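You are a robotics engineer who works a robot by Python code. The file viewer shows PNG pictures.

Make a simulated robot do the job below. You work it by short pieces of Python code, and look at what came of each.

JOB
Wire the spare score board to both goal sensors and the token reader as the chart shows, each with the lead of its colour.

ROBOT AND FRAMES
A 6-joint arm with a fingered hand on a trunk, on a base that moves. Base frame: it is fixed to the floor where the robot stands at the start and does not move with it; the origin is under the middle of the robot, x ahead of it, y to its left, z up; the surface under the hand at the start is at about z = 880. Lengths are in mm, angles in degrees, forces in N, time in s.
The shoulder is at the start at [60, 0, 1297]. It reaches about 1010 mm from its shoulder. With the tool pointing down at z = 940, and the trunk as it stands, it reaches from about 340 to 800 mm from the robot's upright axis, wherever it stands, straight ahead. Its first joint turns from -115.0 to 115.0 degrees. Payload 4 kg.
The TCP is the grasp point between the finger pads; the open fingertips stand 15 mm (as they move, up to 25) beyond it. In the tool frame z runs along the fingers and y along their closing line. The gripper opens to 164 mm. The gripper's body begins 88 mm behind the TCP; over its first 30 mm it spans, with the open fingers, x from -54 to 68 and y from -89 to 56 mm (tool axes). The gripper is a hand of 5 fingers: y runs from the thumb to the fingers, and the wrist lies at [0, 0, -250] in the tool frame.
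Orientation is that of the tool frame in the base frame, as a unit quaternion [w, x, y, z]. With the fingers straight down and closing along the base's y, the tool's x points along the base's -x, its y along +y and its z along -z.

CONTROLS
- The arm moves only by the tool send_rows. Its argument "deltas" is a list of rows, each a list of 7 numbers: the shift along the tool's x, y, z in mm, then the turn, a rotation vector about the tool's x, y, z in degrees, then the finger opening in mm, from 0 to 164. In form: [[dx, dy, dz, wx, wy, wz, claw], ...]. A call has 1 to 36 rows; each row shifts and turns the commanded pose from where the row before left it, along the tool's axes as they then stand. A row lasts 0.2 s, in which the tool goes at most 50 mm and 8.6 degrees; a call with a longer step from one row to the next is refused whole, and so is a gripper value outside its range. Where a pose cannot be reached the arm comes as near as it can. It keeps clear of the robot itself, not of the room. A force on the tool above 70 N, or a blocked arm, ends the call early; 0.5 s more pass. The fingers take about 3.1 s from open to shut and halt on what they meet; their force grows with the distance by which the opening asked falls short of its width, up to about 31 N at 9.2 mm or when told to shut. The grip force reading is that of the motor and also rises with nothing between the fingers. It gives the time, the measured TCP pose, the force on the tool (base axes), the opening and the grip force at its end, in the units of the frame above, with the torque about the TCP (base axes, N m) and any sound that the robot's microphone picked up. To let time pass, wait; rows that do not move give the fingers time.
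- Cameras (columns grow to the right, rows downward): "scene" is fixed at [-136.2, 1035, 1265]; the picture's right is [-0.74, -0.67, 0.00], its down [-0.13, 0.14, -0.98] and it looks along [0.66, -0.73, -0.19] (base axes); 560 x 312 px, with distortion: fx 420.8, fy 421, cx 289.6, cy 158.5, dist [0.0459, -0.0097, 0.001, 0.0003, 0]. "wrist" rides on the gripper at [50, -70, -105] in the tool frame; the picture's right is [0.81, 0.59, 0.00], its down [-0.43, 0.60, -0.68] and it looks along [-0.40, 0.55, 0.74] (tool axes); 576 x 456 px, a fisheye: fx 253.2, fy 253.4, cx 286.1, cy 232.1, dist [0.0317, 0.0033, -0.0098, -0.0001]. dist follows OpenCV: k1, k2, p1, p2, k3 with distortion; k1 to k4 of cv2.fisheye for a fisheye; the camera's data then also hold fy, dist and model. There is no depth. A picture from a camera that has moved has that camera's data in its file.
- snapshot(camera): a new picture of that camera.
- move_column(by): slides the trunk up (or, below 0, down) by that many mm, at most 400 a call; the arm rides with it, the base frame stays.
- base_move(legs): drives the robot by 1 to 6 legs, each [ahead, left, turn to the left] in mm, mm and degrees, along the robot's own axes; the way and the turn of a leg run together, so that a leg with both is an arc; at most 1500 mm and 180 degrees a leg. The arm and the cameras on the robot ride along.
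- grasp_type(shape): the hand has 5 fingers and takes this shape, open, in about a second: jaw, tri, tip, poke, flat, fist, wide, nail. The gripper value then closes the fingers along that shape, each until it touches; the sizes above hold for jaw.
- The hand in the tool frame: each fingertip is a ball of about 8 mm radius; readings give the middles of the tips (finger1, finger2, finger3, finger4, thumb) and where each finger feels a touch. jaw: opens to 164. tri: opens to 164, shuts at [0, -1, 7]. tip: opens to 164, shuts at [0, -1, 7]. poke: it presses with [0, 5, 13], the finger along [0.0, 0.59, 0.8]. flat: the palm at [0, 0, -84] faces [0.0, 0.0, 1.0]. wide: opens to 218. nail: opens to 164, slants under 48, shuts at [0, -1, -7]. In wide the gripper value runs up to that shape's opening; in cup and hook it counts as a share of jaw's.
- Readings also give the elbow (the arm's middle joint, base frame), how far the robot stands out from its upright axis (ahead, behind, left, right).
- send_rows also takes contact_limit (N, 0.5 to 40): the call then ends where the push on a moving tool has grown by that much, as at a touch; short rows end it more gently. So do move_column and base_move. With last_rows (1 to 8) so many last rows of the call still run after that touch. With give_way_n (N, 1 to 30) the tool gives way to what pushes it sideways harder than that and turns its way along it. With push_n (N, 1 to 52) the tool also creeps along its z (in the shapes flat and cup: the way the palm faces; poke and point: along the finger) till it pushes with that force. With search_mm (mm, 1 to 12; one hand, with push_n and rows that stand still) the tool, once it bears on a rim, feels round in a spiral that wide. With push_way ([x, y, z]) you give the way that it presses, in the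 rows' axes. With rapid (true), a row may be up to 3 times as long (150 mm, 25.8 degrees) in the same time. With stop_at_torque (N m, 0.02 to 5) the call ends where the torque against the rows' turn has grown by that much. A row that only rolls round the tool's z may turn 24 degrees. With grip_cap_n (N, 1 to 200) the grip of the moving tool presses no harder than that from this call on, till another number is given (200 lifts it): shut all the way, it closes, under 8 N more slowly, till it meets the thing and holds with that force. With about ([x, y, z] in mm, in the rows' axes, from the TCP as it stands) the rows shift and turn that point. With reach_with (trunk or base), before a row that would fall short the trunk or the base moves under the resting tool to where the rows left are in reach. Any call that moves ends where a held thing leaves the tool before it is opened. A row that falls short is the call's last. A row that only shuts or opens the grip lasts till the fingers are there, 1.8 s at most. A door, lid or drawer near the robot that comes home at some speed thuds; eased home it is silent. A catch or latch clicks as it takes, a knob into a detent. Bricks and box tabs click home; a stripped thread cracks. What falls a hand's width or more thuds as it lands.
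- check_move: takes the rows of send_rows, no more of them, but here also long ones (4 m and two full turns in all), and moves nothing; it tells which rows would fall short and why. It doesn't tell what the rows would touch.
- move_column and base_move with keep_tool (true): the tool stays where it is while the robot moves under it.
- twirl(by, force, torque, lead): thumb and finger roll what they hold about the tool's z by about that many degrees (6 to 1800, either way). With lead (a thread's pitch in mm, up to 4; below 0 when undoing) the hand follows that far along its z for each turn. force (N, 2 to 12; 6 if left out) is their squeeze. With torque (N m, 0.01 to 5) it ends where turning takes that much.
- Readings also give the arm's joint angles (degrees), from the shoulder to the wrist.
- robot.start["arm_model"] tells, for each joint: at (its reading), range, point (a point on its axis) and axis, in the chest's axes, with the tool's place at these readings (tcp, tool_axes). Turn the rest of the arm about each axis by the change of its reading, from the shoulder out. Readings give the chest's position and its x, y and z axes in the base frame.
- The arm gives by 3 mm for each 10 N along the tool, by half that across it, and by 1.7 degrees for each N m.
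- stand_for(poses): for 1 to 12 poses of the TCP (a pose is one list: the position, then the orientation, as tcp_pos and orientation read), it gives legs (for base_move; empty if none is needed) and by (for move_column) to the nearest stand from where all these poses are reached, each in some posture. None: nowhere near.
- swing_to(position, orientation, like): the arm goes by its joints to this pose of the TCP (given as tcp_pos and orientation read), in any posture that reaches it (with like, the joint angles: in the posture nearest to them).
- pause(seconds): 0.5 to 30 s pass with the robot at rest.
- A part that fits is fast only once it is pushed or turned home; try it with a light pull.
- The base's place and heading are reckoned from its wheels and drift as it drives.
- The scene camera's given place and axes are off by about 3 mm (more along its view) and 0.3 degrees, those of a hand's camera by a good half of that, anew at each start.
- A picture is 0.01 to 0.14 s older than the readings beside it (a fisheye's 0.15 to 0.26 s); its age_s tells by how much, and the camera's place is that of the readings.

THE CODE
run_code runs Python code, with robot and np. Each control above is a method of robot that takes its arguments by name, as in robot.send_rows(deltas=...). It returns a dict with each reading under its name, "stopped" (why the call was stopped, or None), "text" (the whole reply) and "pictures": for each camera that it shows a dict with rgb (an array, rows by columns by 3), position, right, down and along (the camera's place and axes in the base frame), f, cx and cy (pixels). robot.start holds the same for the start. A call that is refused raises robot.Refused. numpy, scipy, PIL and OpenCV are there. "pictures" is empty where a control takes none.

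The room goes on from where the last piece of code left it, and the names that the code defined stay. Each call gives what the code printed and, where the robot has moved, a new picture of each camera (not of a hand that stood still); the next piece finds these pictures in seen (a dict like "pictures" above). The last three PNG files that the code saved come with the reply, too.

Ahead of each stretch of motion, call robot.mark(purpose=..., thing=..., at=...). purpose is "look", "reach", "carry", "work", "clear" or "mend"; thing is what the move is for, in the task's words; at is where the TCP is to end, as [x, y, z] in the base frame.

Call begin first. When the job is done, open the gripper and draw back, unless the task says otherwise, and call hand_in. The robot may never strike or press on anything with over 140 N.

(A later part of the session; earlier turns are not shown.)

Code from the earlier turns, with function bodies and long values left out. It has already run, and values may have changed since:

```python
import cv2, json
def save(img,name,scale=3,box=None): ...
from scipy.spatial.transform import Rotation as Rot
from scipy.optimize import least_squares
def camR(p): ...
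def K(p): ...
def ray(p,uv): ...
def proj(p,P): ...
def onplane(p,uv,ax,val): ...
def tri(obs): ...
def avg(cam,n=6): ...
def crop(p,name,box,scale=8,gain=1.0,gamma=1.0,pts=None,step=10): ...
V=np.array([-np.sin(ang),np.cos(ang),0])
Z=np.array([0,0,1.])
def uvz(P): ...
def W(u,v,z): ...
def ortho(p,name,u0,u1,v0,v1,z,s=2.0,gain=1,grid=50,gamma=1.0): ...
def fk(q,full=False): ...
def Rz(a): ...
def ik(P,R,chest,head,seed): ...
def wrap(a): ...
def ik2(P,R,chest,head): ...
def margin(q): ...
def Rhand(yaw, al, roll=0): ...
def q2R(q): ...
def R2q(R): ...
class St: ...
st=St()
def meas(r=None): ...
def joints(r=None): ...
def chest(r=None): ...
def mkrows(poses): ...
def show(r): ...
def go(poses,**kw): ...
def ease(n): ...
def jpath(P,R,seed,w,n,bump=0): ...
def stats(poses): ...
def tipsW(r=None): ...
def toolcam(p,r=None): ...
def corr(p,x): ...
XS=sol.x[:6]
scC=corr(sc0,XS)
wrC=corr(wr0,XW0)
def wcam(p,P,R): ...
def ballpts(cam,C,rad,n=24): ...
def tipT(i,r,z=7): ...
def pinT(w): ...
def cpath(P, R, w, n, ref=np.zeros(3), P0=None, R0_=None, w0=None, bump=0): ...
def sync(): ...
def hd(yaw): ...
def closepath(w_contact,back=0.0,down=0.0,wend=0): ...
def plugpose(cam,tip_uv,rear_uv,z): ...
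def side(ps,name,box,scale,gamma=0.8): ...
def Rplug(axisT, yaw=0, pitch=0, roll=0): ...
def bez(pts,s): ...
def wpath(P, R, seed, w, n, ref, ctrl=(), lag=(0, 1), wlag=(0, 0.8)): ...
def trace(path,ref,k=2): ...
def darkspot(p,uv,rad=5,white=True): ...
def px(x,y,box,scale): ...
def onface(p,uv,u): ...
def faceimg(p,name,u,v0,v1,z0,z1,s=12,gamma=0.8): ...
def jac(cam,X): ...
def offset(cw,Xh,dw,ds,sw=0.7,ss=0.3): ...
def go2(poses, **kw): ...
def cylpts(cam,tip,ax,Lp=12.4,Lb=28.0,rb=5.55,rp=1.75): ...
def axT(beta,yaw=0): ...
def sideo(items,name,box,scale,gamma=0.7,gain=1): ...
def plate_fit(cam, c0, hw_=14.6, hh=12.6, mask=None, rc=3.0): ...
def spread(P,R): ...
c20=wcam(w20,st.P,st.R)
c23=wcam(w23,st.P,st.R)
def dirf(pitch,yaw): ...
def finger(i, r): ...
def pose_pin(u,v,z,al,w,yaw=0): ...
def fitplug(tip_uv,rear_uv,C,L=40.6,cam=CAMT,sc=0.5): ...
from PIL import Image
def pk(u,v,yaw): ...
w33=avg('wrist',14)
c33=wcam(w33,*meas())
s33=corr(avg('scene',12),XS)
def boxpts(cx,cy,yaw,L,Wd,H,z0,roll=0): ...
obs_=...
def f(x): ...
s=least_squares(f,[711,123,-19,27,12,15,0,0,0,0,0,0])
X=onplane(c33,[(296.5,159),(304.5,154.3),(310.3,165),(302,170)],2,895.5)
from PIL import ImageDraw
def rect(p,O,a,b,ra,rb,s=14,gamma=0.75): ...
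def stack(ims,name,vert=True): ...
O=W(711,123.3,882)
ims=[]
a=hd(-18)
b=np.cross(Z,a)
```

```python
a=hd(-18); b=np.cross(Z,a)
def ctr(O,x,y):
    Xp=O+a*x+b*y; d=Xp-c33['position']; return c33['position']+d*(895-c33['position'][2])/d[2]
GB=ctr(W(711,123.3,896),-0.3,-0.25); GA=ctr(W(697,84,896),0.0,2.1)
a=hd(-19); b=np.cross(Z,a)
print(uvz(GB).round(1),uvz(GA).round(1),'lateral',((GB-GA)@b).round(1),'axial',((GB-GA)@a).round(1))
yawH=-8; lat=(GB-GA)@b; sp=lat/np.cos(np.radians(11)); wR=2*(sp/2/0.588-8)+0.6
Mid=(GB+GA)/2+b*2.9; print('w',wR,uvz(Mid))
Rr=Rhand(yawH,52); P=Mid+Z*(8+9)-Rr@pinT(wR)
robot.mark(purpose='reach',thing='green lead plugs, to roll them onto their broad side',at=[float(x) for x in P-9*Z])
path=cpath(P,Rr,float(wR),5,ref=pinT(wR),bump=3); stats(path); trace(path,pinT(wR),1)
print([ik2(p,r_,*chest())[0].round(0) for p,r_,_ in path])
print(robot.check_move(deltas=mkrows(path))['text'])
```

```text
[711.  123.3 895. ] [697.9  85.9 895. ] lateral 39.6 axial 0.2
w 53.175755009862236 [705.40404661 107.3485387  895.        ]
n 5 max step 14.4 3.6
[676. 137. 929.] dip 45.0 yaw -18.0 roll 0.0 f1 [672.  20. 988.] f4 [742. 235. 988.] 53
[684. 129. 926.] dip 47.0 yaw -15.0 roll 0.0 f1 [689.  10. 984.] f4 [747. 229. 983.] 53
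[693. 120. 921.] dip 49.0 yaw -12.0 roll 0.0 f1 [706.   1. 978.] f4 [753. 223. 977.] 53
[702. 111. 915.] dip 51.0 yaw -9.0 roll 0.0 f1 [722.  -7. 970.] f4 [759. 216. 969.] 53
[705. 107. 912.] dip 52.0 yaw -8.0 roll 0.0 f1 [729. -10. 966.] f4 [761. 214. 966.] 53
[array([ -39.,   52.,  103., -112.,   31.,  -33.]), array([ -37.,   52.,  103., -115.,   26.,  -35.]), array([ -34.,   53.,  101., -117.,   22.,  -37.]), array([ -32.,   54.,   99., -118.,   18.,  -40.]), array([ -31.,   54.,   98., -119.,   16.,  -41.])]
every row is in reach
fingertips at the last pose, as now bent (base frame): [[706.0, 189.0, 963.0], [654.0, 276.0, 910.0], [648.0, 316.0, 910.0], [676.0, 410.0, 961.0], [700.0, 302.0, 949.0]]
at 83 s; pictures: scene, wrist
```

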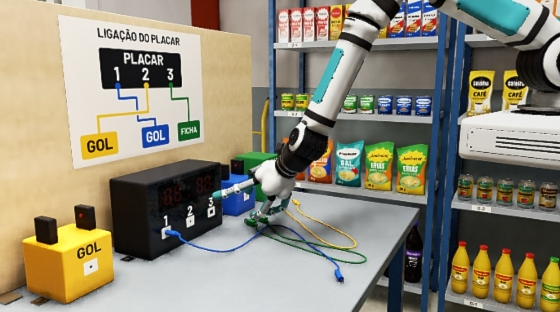

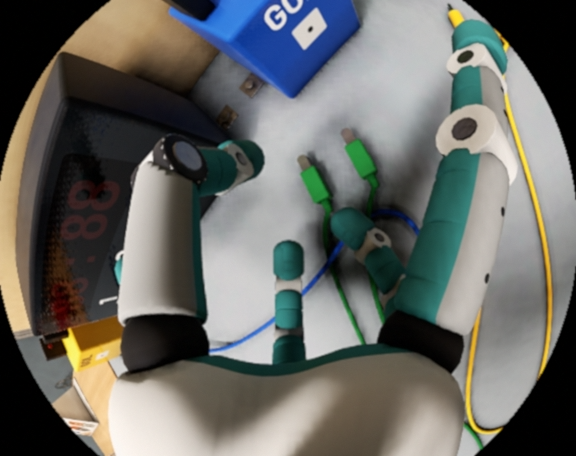

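```python
yawH=-11; sp=lat/np.cos(np.radians(8)); wR=53.5
Mid=(GB+GA)/2+b*2.9-a*1.0
Rr=Rhand(yawH,51); P=Mid+Z*(8+10)-Rr@pinT(wR)
path=cpath(P,Rr,wR,5,ref=pinT(wR),bump=3)
r=go(path)
w34=avg('wrist',8); c34=wcam(w34,*meas())
Pm,Rm=meas(); T_=[Pm+Rm@np.array(t) for t in r['fingertips']]; print([uvz(t).round(1) for t in T_])
pts=np.vstack([proj(c34,T_[1]),proj(c34,T_[2]),proj(c34,GB),proj(c34,GA)])
crop(w34,'a1.png',(250,170,400,300),scale=7,gamma=0.7,pts=pts)
s34=corr(avg('scene',8),XS); crop(s34,'a2.png',(215,185,295,240),scale=12,gamma=0.8,pts=np.vstack([proj(s34,T_[1]),proj(s34,T_[2]),proj(s34,GB),proj(s34,GA)]))
```

```text
t 84.3 stopped None | tcp uvz [724.4 104.7 933.6] err [ 2.8  0.3 -2.5] [ 0.5  0.1 -0.1]
  F uvz [0.7 0.3 0.1] T [-0.01, 0.0, -0.01] w 52.7 ff 0.1 q [-32.   54.5  98.1  63.4 -18.3 140. ] chest z 1296.2
  tips [[112.9, -36.3, -10.7], [20.1, 28.5, 6.9], [-20.6, 27.8, 7.0], [-110.0, -35.4, -7.8], [0.5, -34.7, 7.2]]
   joints allow a turn about the tool's z of : [30.0, -310.0]
[array([723.7, -10.5, 963.8]), array([703.1,  88.6, 910.1]), array([711.5, 128.4, 910.9]), array([767.8, 208. , 962.9]), array([755.2,  98. , 949.8])]
at 84 s; pictures: scene, wrist, a1.png, a2.png
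```

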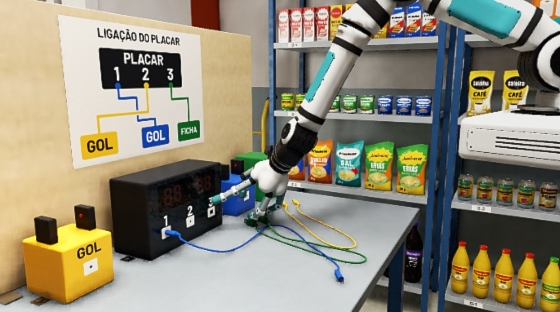

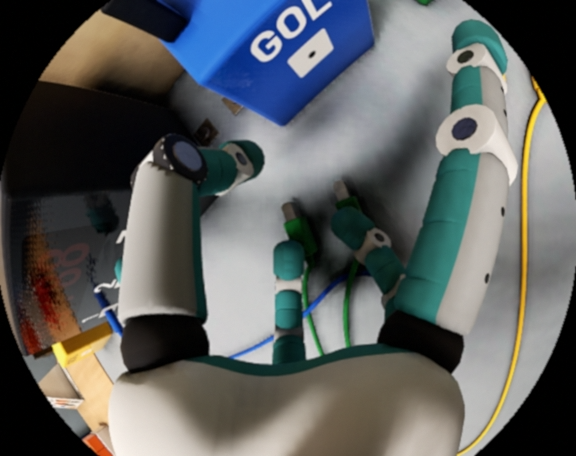

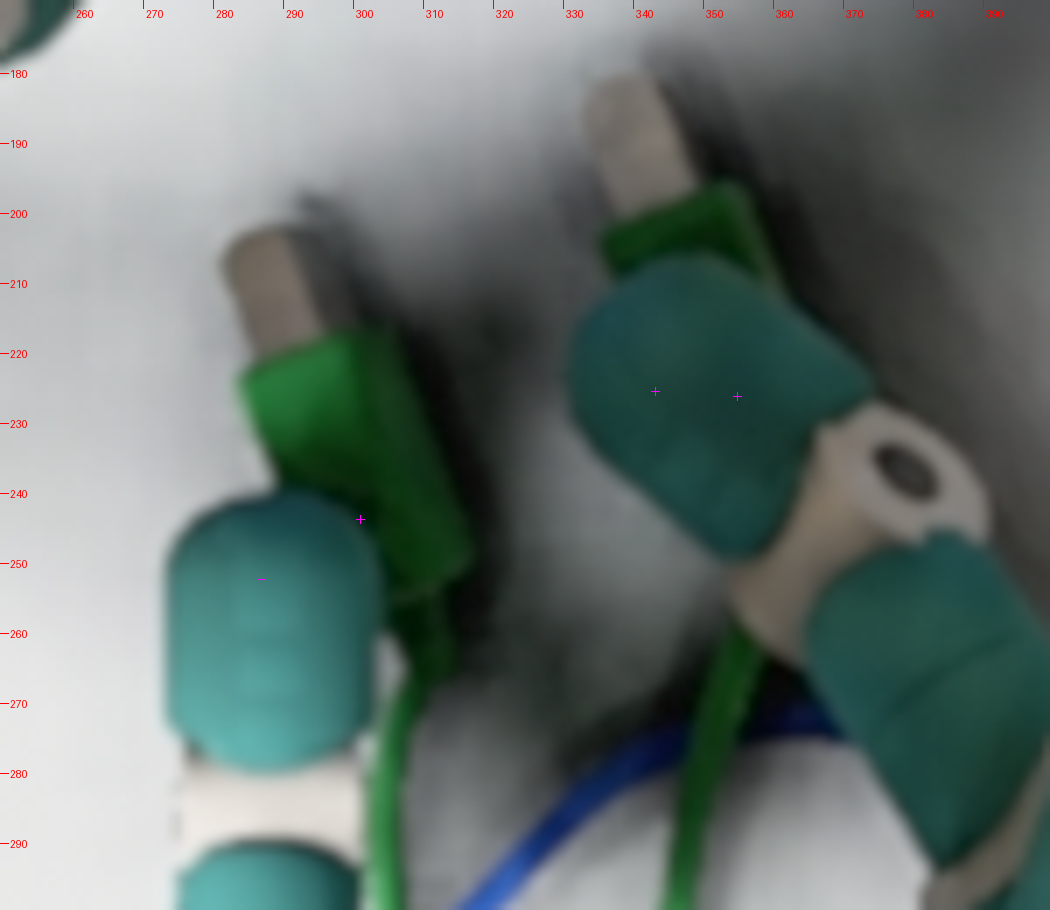

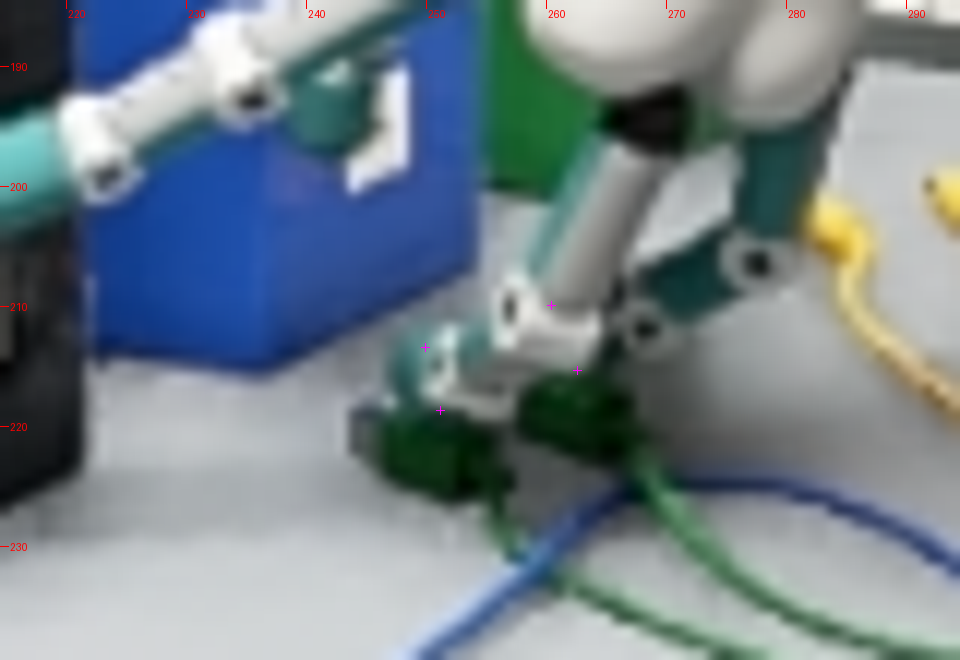

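```python
print(proj(c34,T_[1]).round(1),proj(c34,T_[2]).round(1), uvz(c34['position']).round(1))
f2=onplane(c34,[(347.8,222.5)],2,T_[1][2])[0]; f3=onplane(c34,[(288.5,255)],2,T_[2][2])[0]
print('tips seen',uvz(f2).round(1),uvz(f3).round(1),'off',uvz(f2-T_[1]).round(1),uvz(f3-T_[2]).round(1))
for zz in (893,895,897):
    Bq=onplane(c34,[(283.5,224),(299.5,217.3)],2,zz); Aq=onplane(c34,[(335,203.5),(353.5,195)],2,zz)
    print(zz,'B front',uvz(Bq.mean(0)).round(1),np.linalg.norm(Bq[0]-Bq[1]).round(1),'A front',uvz(Aq.mean(0)).round(1),np.linalg.norm(Aq[0]-Aq[1]).round(1),
      'f3 lat,ax',((f3-Bq.mean(0))@b).round(1),((f3-Bq.mean(0))@a).round(1),'f2',((f2-Aq.mean(0))@b).round(1),((f2-Aq.mean(0))@a).round(1))
print('from hover 1: B front',uvz(GB+a*13.3).round(1),'A front',uvz(GA+a*13.3).round(1))
stack([rect(c34,GB,a,b,(-30,35),(-15,15),gamma=0.7),rect(c34,GA,a,b,(-30,35),(-15,15),gamma=0.7)],'a1.png')
```

```text
[[343.1 225.4]] [[286.9 252.3]] [ 703.2   56.8 1058.8]
tips seen [702.7  85.2 910.1] [709.5 128.7 910.9] off [-0.4 -3.3  0. ] [-2.   0.3  0. ]
893 B front [728.  119.3 893. ] 13.2 A front [716.   80.8 893. ] 13.6 f3 lat,ax 2.8 -20.5 f2 -0.1 -14.0
895 B front [727.7 118.6 895. ] 13.1 A front [715.9  80.5 895. ] 13.4 f3 lat,ax 3.6 -20.5 f2 0.2 -14.0
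897 B front [727.4 117.8 897. ] 12.9 A front [715.7  80.2 897. ] 13.3 f3 lat,ax 4.4 -20.4 f2 0.5 -13.9
from hover 1: B front [723.6 119.  895. ] A front [710.5  81.6 895. ]
at 84 s; pictures: a1.png
```

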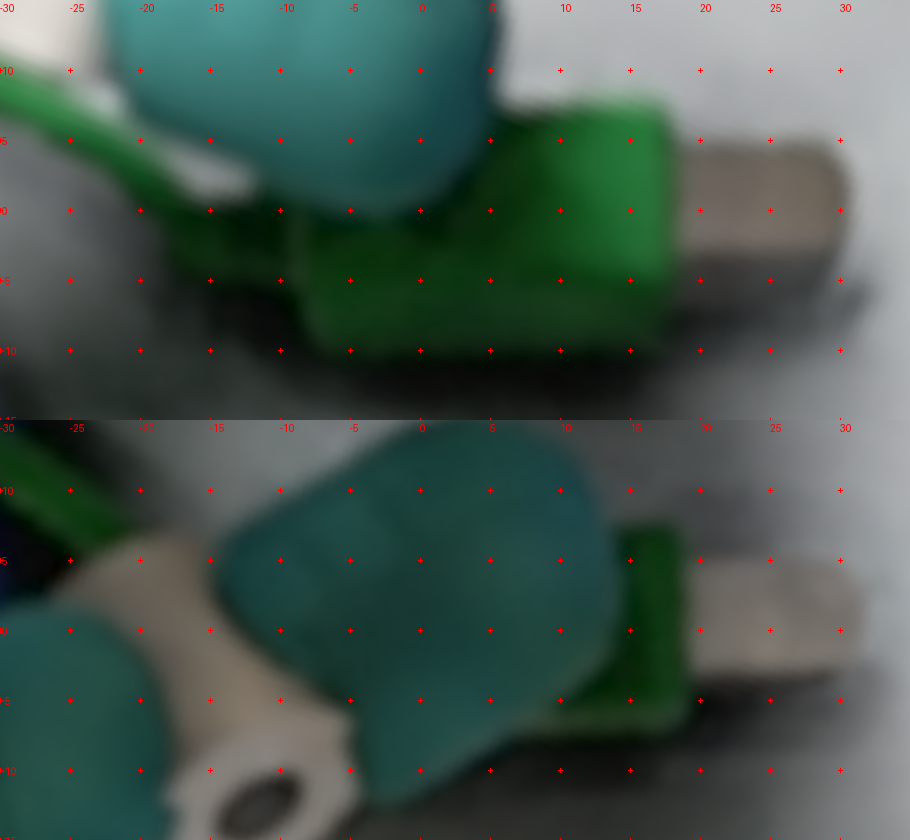

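```python
robot.mark(purpose='work',thing='green lead plugs, roll onto their broad side',at=[float(x) for x in st.P-9*Z])
P0=st.P.copy()
path=[(P0-Z*d,st.R,st.w) for d in (2.5,4,5,6,7,8,9,10,11,12,13,14)]
r=go2(path,contact_limit=2.5)
r=robot.pause(seconds=0.5) if False else r
print(uvz(st.P-P0).round(1),[uvz(t).round(1) for t in tipsW()])
w35=avg('wrist',6); c35=wcam(w35,*meas()); print(uvz(w35['position']).round(1),uvz(c35['position']).round(1))
crop(w35,'a1.png',(250,170,400,300),scale=7,gamma=0.7)
s35=corr(avg('scene',8),XS); crop(s35,'a2.png',(215,185,295,240),scale=12,gamma=0.7)
```

```text
t 86.2 stopped stopped in row 7: the force on the tool changed by as much as was asked; the commanded pose now lies on the row's line, as far along as the tool got | tcp uvz [723.1 104.5 927.1] err [1.5 0.2 5. ] [ 0.6  0.2 -0.1]
  F uvz [ 0.6 -0.5  0.7] T [-0.03, 0.01, -0.01] w 53.3 ff 0.2 q [-31.9  55.2  97.8  62.1 -18.5 141.4] chest z 1296.2
  tips [[112.9, -36.3, -10.7], [20.0, 27.5, 6.7], [-21.4, 27.9, 6.7], [-110.0, -35.4, -7.8], [0.5, -34.7, 7.2]]
   touch : [None, [20.1, 36.3, 10.9], None, None, None]
   joints allow a turn about the tool's z of : [30.0, -310.0]
   stopped in row 7 : the force on the tool changed by as much as was asked; the commanded pose now lies on the row's line, as far along as the tool got
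[ 0.   0.  -6.5] [array([722.5, -10.7, 957.1]), array([702.4,  88.4, 904.4]), array([710.1, 129.1, 904.6]), array([766.5, 207.8, 956.5]), array([753.9,  97.8, 943.3])]
[ 702.2   55.8 1050.2] [ 702.    56.4 1052.3]
at 86 s; pictures: scene, wrist, a1.png, a2.png
```

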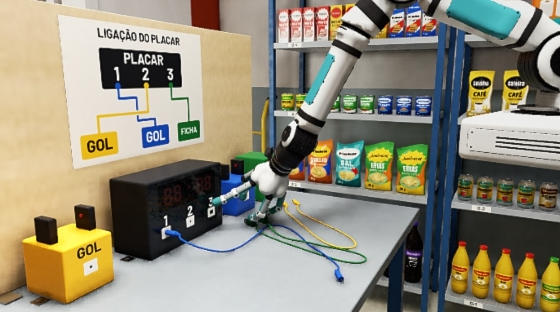

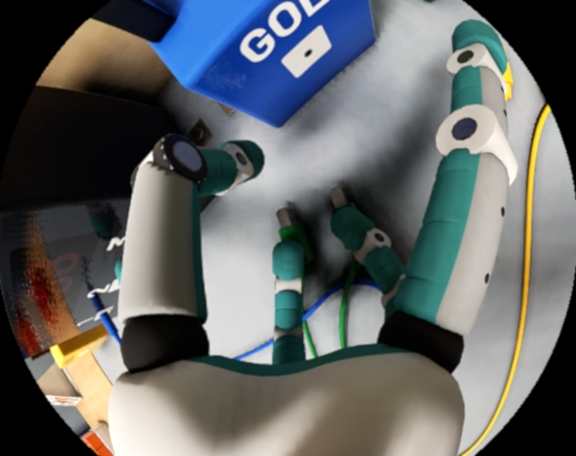

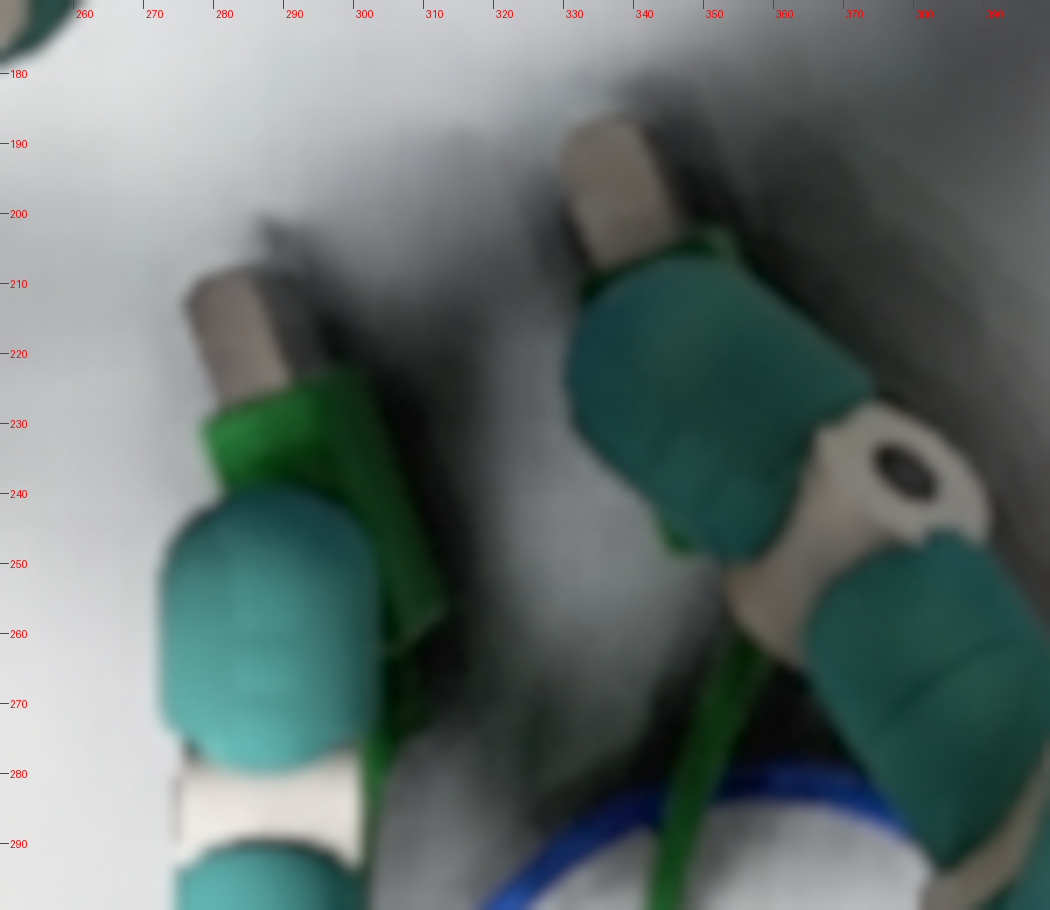

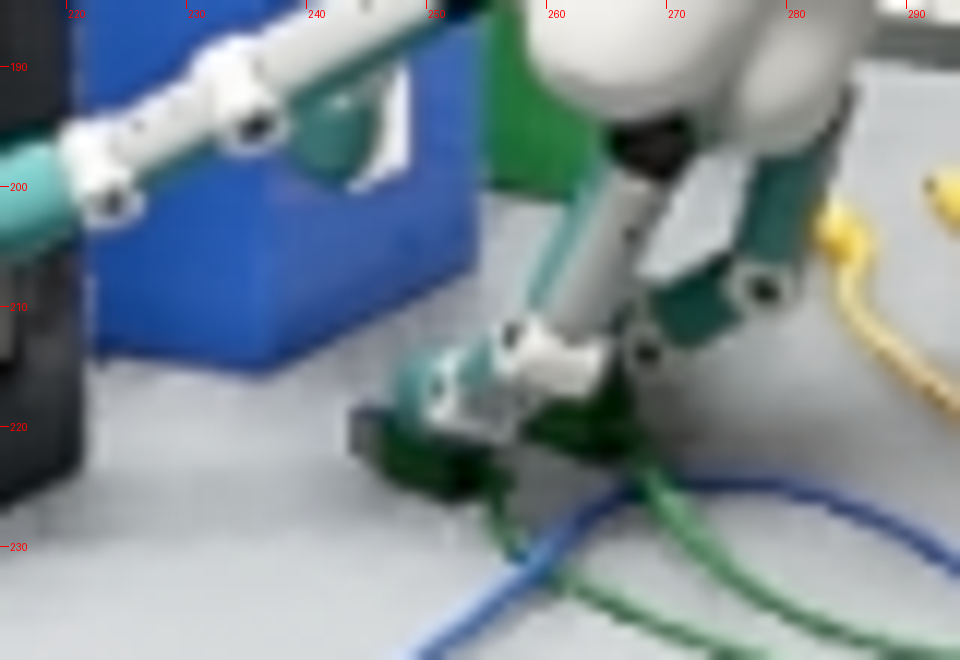

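```python
T_=tipsW(); zt=T_[1][2]-8
f2=onplane(c35,[(344,225.5)],2,T_[1][2])[0]; f3=onplane(c35,[(287.3,252)],2,T_[2][2])[0]
Bq=onplane(c35,[(278.2,230.5),(295,223.5)],2,zt); An=onplane(c35,[(334.6,207.5),(346.8,203.2)],2,zt-1)
print('f3 lat,ax',((f3-Bq.mean(0))@b).round(1),((f3-Bq.mean(0))@a).round(1),'f2',((f2-An.mean(0))@b).round(1),((f2-An.mean(0))@a).round(1))
```

```text
f3 lat,ax 1.9 -15.4 f2 0.5 -11.9
at 86 s; pictures: none, as the robot has not moved
```

```python
G0=st.P+st.R@pinT(wR); path=[]
for s_,dz,yw in [(2,0.6,0),(3.5,-1,0.2),(6,-1.6,0.5),(10,-1.6,0.9),(14,-1.6,1.3),(18,-2,1.7),(22,-2.2,2.1),(25,0,2.4),(27,6,2.5),(27.5,9,2.5)]:
    R_=Rhand(yawH+yw,51); path.append((G0+b*s_+Z*dz-R_@pinT(wR),R_,wR))
robot.mark(purpose='work',thing='green lead plugs, roll onto their broad side',at=[float(x) for x in path[-1][0]])
r=go(path)
w36=avg('wrist',8); c36=wcam(w36,*meas())
crop(w36,'a1.png',(250,170,400,300),scale=7,gamma=0.7)
s36=corr(avg('scene',8),XS); crop(s36,'a2.png',(215,185,295,240),scale=12,gamma=0.7)
```

```text
t 88.5 stopped None | tcp uvz [733.7 132.  935.5] err [ 3.   0.9 -3.1] [ 0.3  0.3 -0.4]
  F uvz [ 0.7 -0.3 -0.4] T [0.0, -0.02, 0.01] w 52.1 ff 0.0 q [-33.8  55.3  95.3  69.  -17.3 133.7] chest z 1296.2
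  tips [[112.9, -36.3, -10.7], [20.6, 28.8, 6.7], [-20.4, 28.3, 7.1], [-110.0, -35.4, -7.8], [0.5, -34.7, 7.2]]
   joints allow a turn about the tool's z of : [40.0, -310.0]
at 89 s; pictures: scene, wrist, a1.png, a2.png
```

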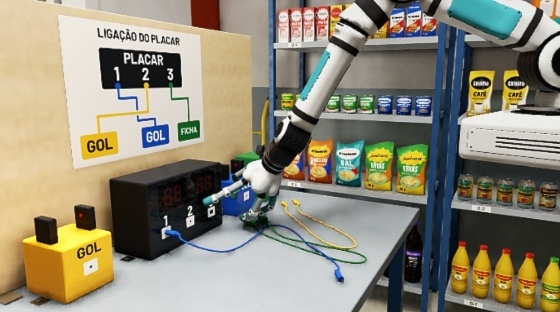

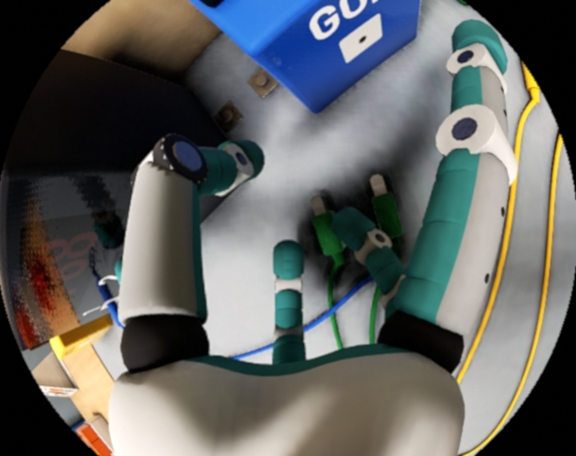

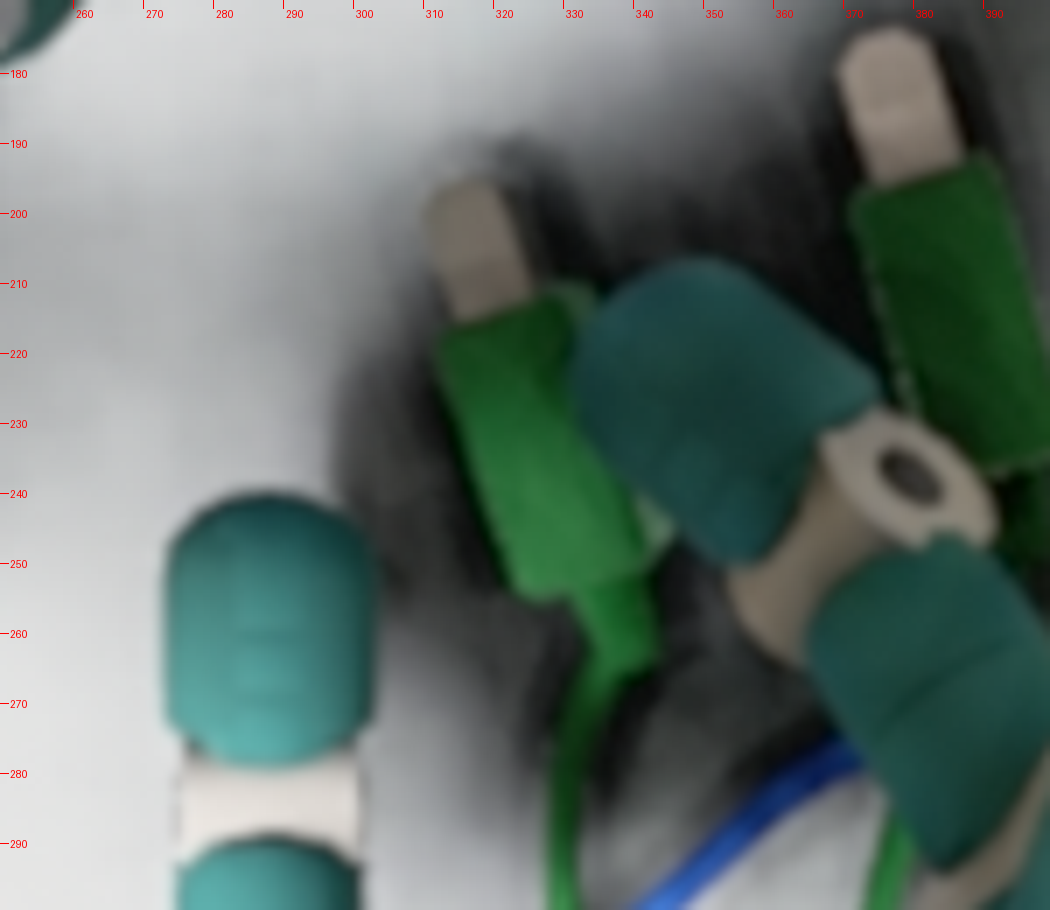

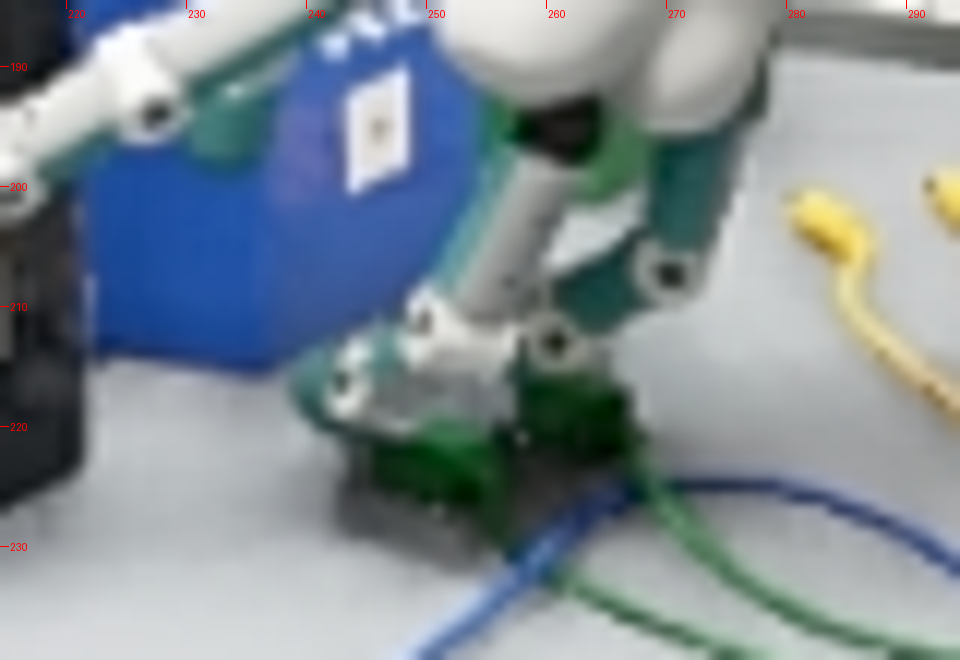

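```python
def wc(p):  # camera as given with the snapshot
    return p
stack([rect(c_,(GB+GA)/2,a,b,(-50,40),(-35,45),s=5.5,gamma=0.7) for c_ in (w33,w36)],'a1.png',False)
stack([rect(c_,(GB+GA)/2,a,b,(-50,40),(-35,45),s=5.5,gamma=0.7) for c_ in (w34,w35)],'a2.png',False)
print(uvz(w36['position']).round(1),uvz(c36['position']).round(1))
print(r['text'])
```

```text
[ 713.8   83.1 1060.7] [ 714.8   83.5 1060.9]
clock: 88.5
tcp_pos: [670.2, 326.4, 935.5]
orientation: [-0.25, 0.705, -0.627, 0.218]
ft_force: [0.8, -0.1, -0.4]
torque: [0.0, -0.02, 0.01]
width: 52.1
finger_force: 0.0
shape: tri
fingertips: [[112.9, -36.3, -10.7], [20.6, 28.8, 6.7], [-20.4, 28.3, 7.1], [-110.0, -35.4, -7.8], [0.5, -34.7, 7.2]]
joint angles: [-33.8, 55.3, 0.0, 95.3, 69.0, -17.3, 133.7]
elbow: [319.4, 171.6, 1468.5]
joints allow a turn about the tool's z of: [40.0, -310.0]
trunk travel left (down, up): [-825.0, 165.0]
robot x, y, heading: [1.4, 2.0, -0.0]
stands out: [717.0, 308.0, 449.0, 308.0]
chest position: [2.1, 1.9, 1296.2]
chest axes: [[1.0, 0.0, -0.0016], [0.0, 1.0, -0.0022], [0.0016, 0.0022, 1.0]]
at 89 s; pictures: a1.png, a2.png
```

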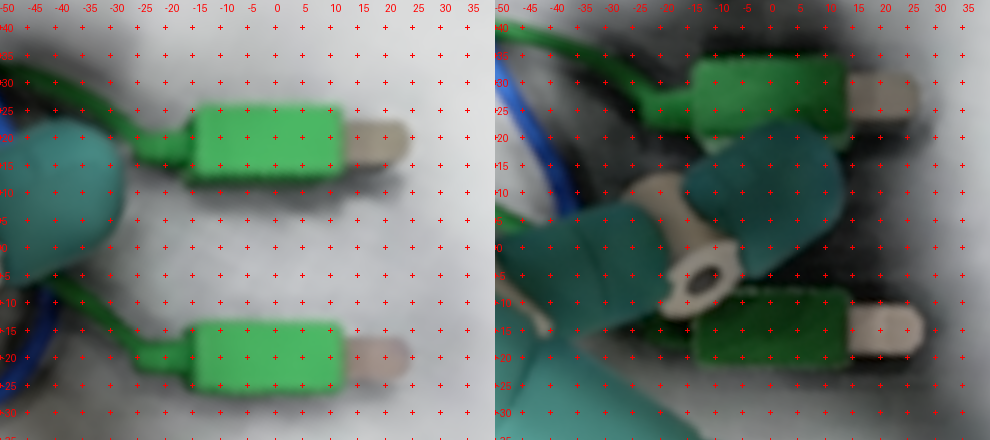

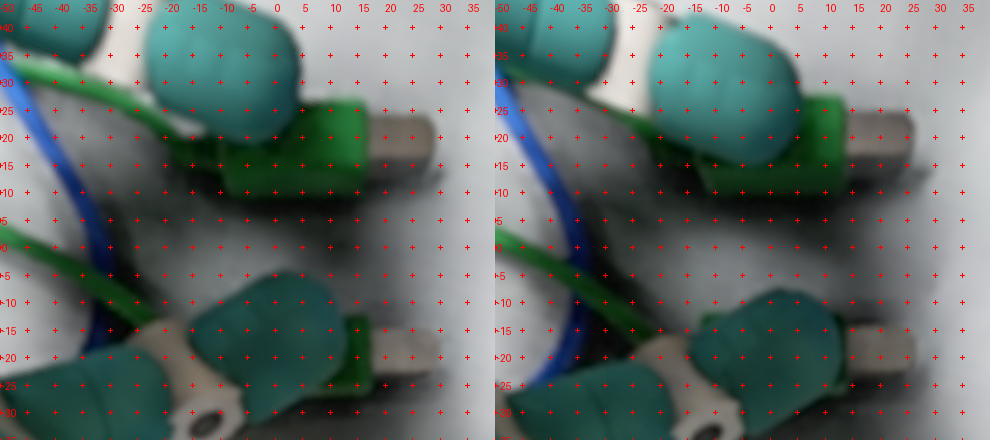

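```python
w36=avg('wrist',14)
stack([rect(w36,GB+b*8-Z*1,a,b,(-30,35),(-15,15),gamma=0.6),rect(w36,GA+b*5-Z*1,a,b,(-30,35),(-15,15),gamma=0.6)],'a1.png')
s36=corr(avg('scene',14),XS)
crop(s36,'t.png',(238,208,274,232),scale=20,gamma=0.6,step=2); i1=Image.open('t.png').copy()
crop(s34,'t.png',(238,208,274,232),scale=20,gamma=0.6,step=2); i2=Image.open('t.png').copy()
stack([i2,i1],'a2.png')
for G in (GB+b*8,GA+b*5):
    d=G-w36['position']; print((d@a).round(),(d@b).round(),d[2].round())
```

```text
-16.0 45.0 -166.0
-16.0 2.0 -166.0
at 89 s; pictures: a1.png, t.png, a2.png
```

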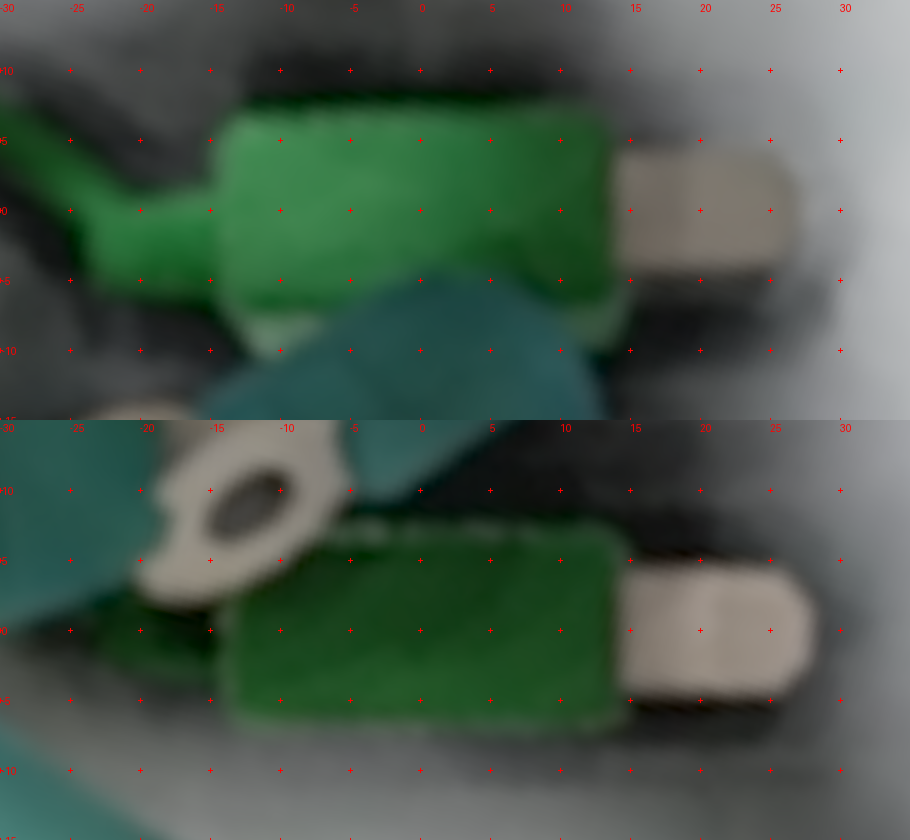

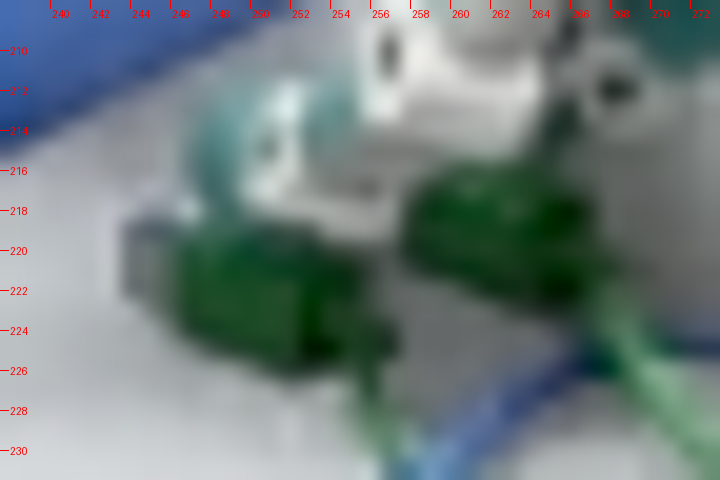

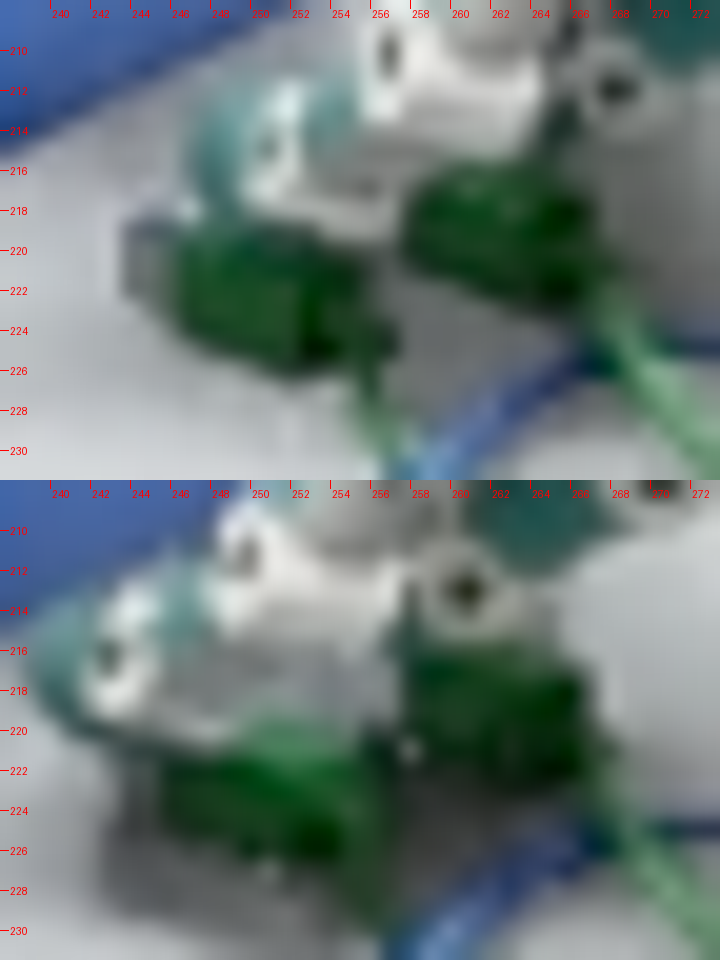

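```python
def ctrw(cam,O,x,y,z):
    Xp=O+a*x+b*y; d=Xp-cam['position']; return cam['position']+d*(z-cam['position'][2])/d[2]
GB2=ctrw(w36,GB+b*8-Z*1,-0.3,0.4,895.5); GA2=ctrw(w36,GA+b*5-Z*1,0.2,0.3,895.5)
T_=tipsW(); f2=onplane(w36,[(345.3,225.8)],2,T_[1][2])[0]; f3=onplane(w36,[(288,252.5)],2,T_[2][2])[0]
print('rel f3',((f3-GB2)@b).round(1),((f3-GB2)@a).round(1),'f2',((f2-GA2)@b).round(1),((f2-GA2)@a).round(1),'lat',((GB2-GA2)@b).round(1),'z',T_[1][2].round(1))
db=-(((f3-GB2)@b+(f2-GA2)@b)/2+3.0); da=-(((f3-GB2)@a+(f2-GA2)@a)/2+1.0)
G0=st.P+st.R@pinT(st.w); wR2=57.0; R_=Rhand(-12,51); G1=G0+b*db+a*da
print(db,da)
robot.mark(purpose='mend',thing='green lead plugs, roll onto their broad side',at=[float(x) for x in G1-Z*10-R_@pinT(wR2)])
path=cpath(G1-Z*2-R_@pinT(wR2),R_,wR2,4,ref=pinT(wR2),bump=1.5)
r=go(path)
w37=avg('wrist',6); T_=tipsW()
pts=np.vstack([proj(w37,T_[1]),proj(w37,T_[2])]); print(pts.round(1),T_[1][2],T_[2][2])
crop(w37,'a1.png',(250,170,400,300),scale=7,gamma=0.6)
```

```text
rel f3 23.4 -3.1 f2 25.0 2.9 lat 42.3 z 912.1
-27.20264064339205 -0.8827855021068105
t 89.7 stopped None | tcp uvz [724.5 103.  933.7] err [ 2.6 -1.4 -3.8] [ 0.4  0.1 -0. ]
  F uvz [0.  0.4 0.4] T [0.0, 0.0, -0.02] w 55.1 ff 0.2 q [-32.1  54.3  98.1  65.4 -18.8 138.9] chest z 1296.2
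  tips [[112.9, -36.3, -10.7], [21.2, 29.1, 7.0], [-21.7, 29.3, 7.3], [-110.0, -35.4, -7.8], [-0.5, -37.2, 7.0]]
   joints allow a turn about the tool's z of : [30.0, -310.0]
[[344.4 223. ]
 [286.3 252.1]] 909.83774678464 909.7750926256003
at 90 s; pictures: scene, wrist, a1.png
```

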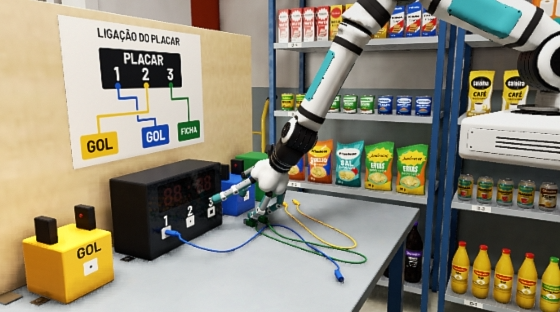

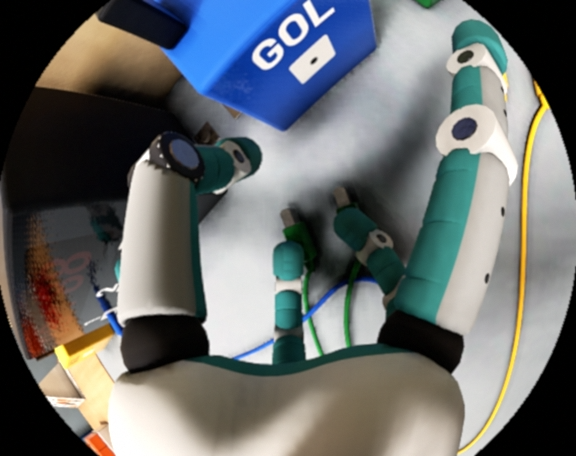

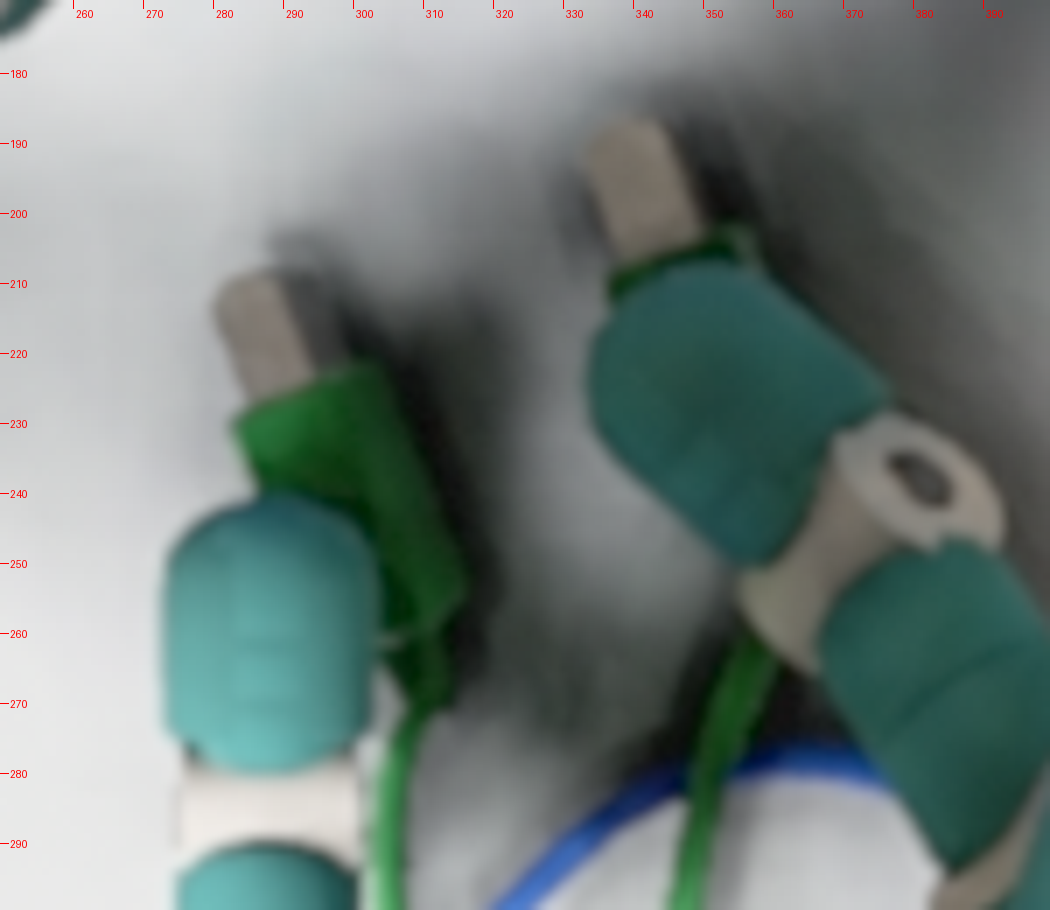

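```python
def offs(cam,f2uv,f3uv,Buv,Auv,zt=895.5):
    T_=tipsW(); f2=onplane(cam,[f2uv],2,T_[1][2])[0]; f3=onplane(cam,[f3uv],2,T_[2][2])[0]
    Bq=onplane(cam,Buv,2,zt).mean(0); An=onplane(cam,Auv,2,zt-1.5).mean(0)
    print('B front',uvz(Bq).round(1),'A front',uvz(An).round(1),'f3 lat,ax',((f3-Bq)@b).round(1),((f3-Bq)@a).round(1),'f2',((f2-An)@b).round(1),((f2-An)@a).round(1))
offs(w37,(346.5,225.5),(287.8,253),[(282.5,230),(298.5,222.8)],[(338.3,207.5),(350,203.3)])
stack([rect(c_,(GB+GA)/2,a,b,(-50,40),(-35,45),s=5.5,gamma=0.7) for c_ in (w34,w37)],'a1.png',False)
```

```text
B front [724.  120.3 895.5] A front [711.3  82.1 894. ] f3 lat,ax 2.4 -15.6 f2 0.2 -11.7
at 90 s; pictures: a1.png
```

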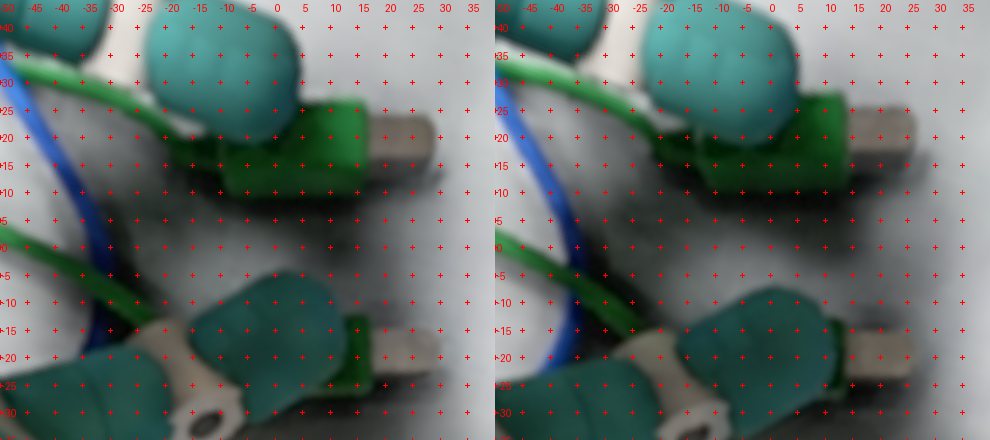

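```python
G0=st.P+st.R@pinT(st.w); wR=53.5; R_=st.R.copy()
path=[(G0-b*s_-Z*d-R_@pinT(wR),R_,wR) for s_,d in [(2.5,0.5),(4.3,2),(4.6,3.5),(4.6,5),(4.6,6),(4.6,7),(4.6,8),(4.6,9),(4.6,10),(4.6,11),(4.6,12),(4.6,13)]]
r=go(path,contact_limit=6)
print([uvz(t).round(1) for t in tipsW()])
w38=avg('wrist',6)
crop(w38,'a1.png',(250,170,400,300),scale=7,gamma=0.6)
s38=corr(avg('scene',8),XS); crop(s38,'a2.png',(235,200,280,235),scale=20,gamma=0.6)
```

```text
t 92.3 stopped stopped in row 10: the force on the tool changed by as much as was asked; the commanded pose now lies on the row's line, as far along as the tool got | tcp uvz [721.7 101.7 927.4] err [2.4 1.4 3.8] [ 0.4  0.1 -0. ]
  F uvz [-0.1 -0.7  2.9] T [-0.01, 0.06, 0.01] w 53.0 ff 0.1 q [-31.9  55.3  97.9  63.2 -19.  141. ] chest z 1296.2
  tips [[112.9, -36.3, -10.7], [19.7, 27.2, 6.1], [-20.3, 28.2, 5.8], [-109.2, -34.4, -8.0], [0.6, -35.4, 7.4]]
   touch : [None, [20.4, 35.2, 10.9], [-20.3, 35.2, 11.4], None, None]
   joints allow a turn about the tool's z of : [30.0, -310.0]
   stopped in row 10 : the force on the tool changed by as much as was asked; the commanded pose now lies on the row's line, as far along as the tool got
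[array([719.2, -13.4, 957.7]), array([700.7,  86.2, 905.4]), array([708.1, 125.5, 905.3]), array([765.7, 203.8, 956. ]), array([753. ,  94.3, 943.9])]
at 92 s; pictures: scene, wrist, a1.png, a2.png
```

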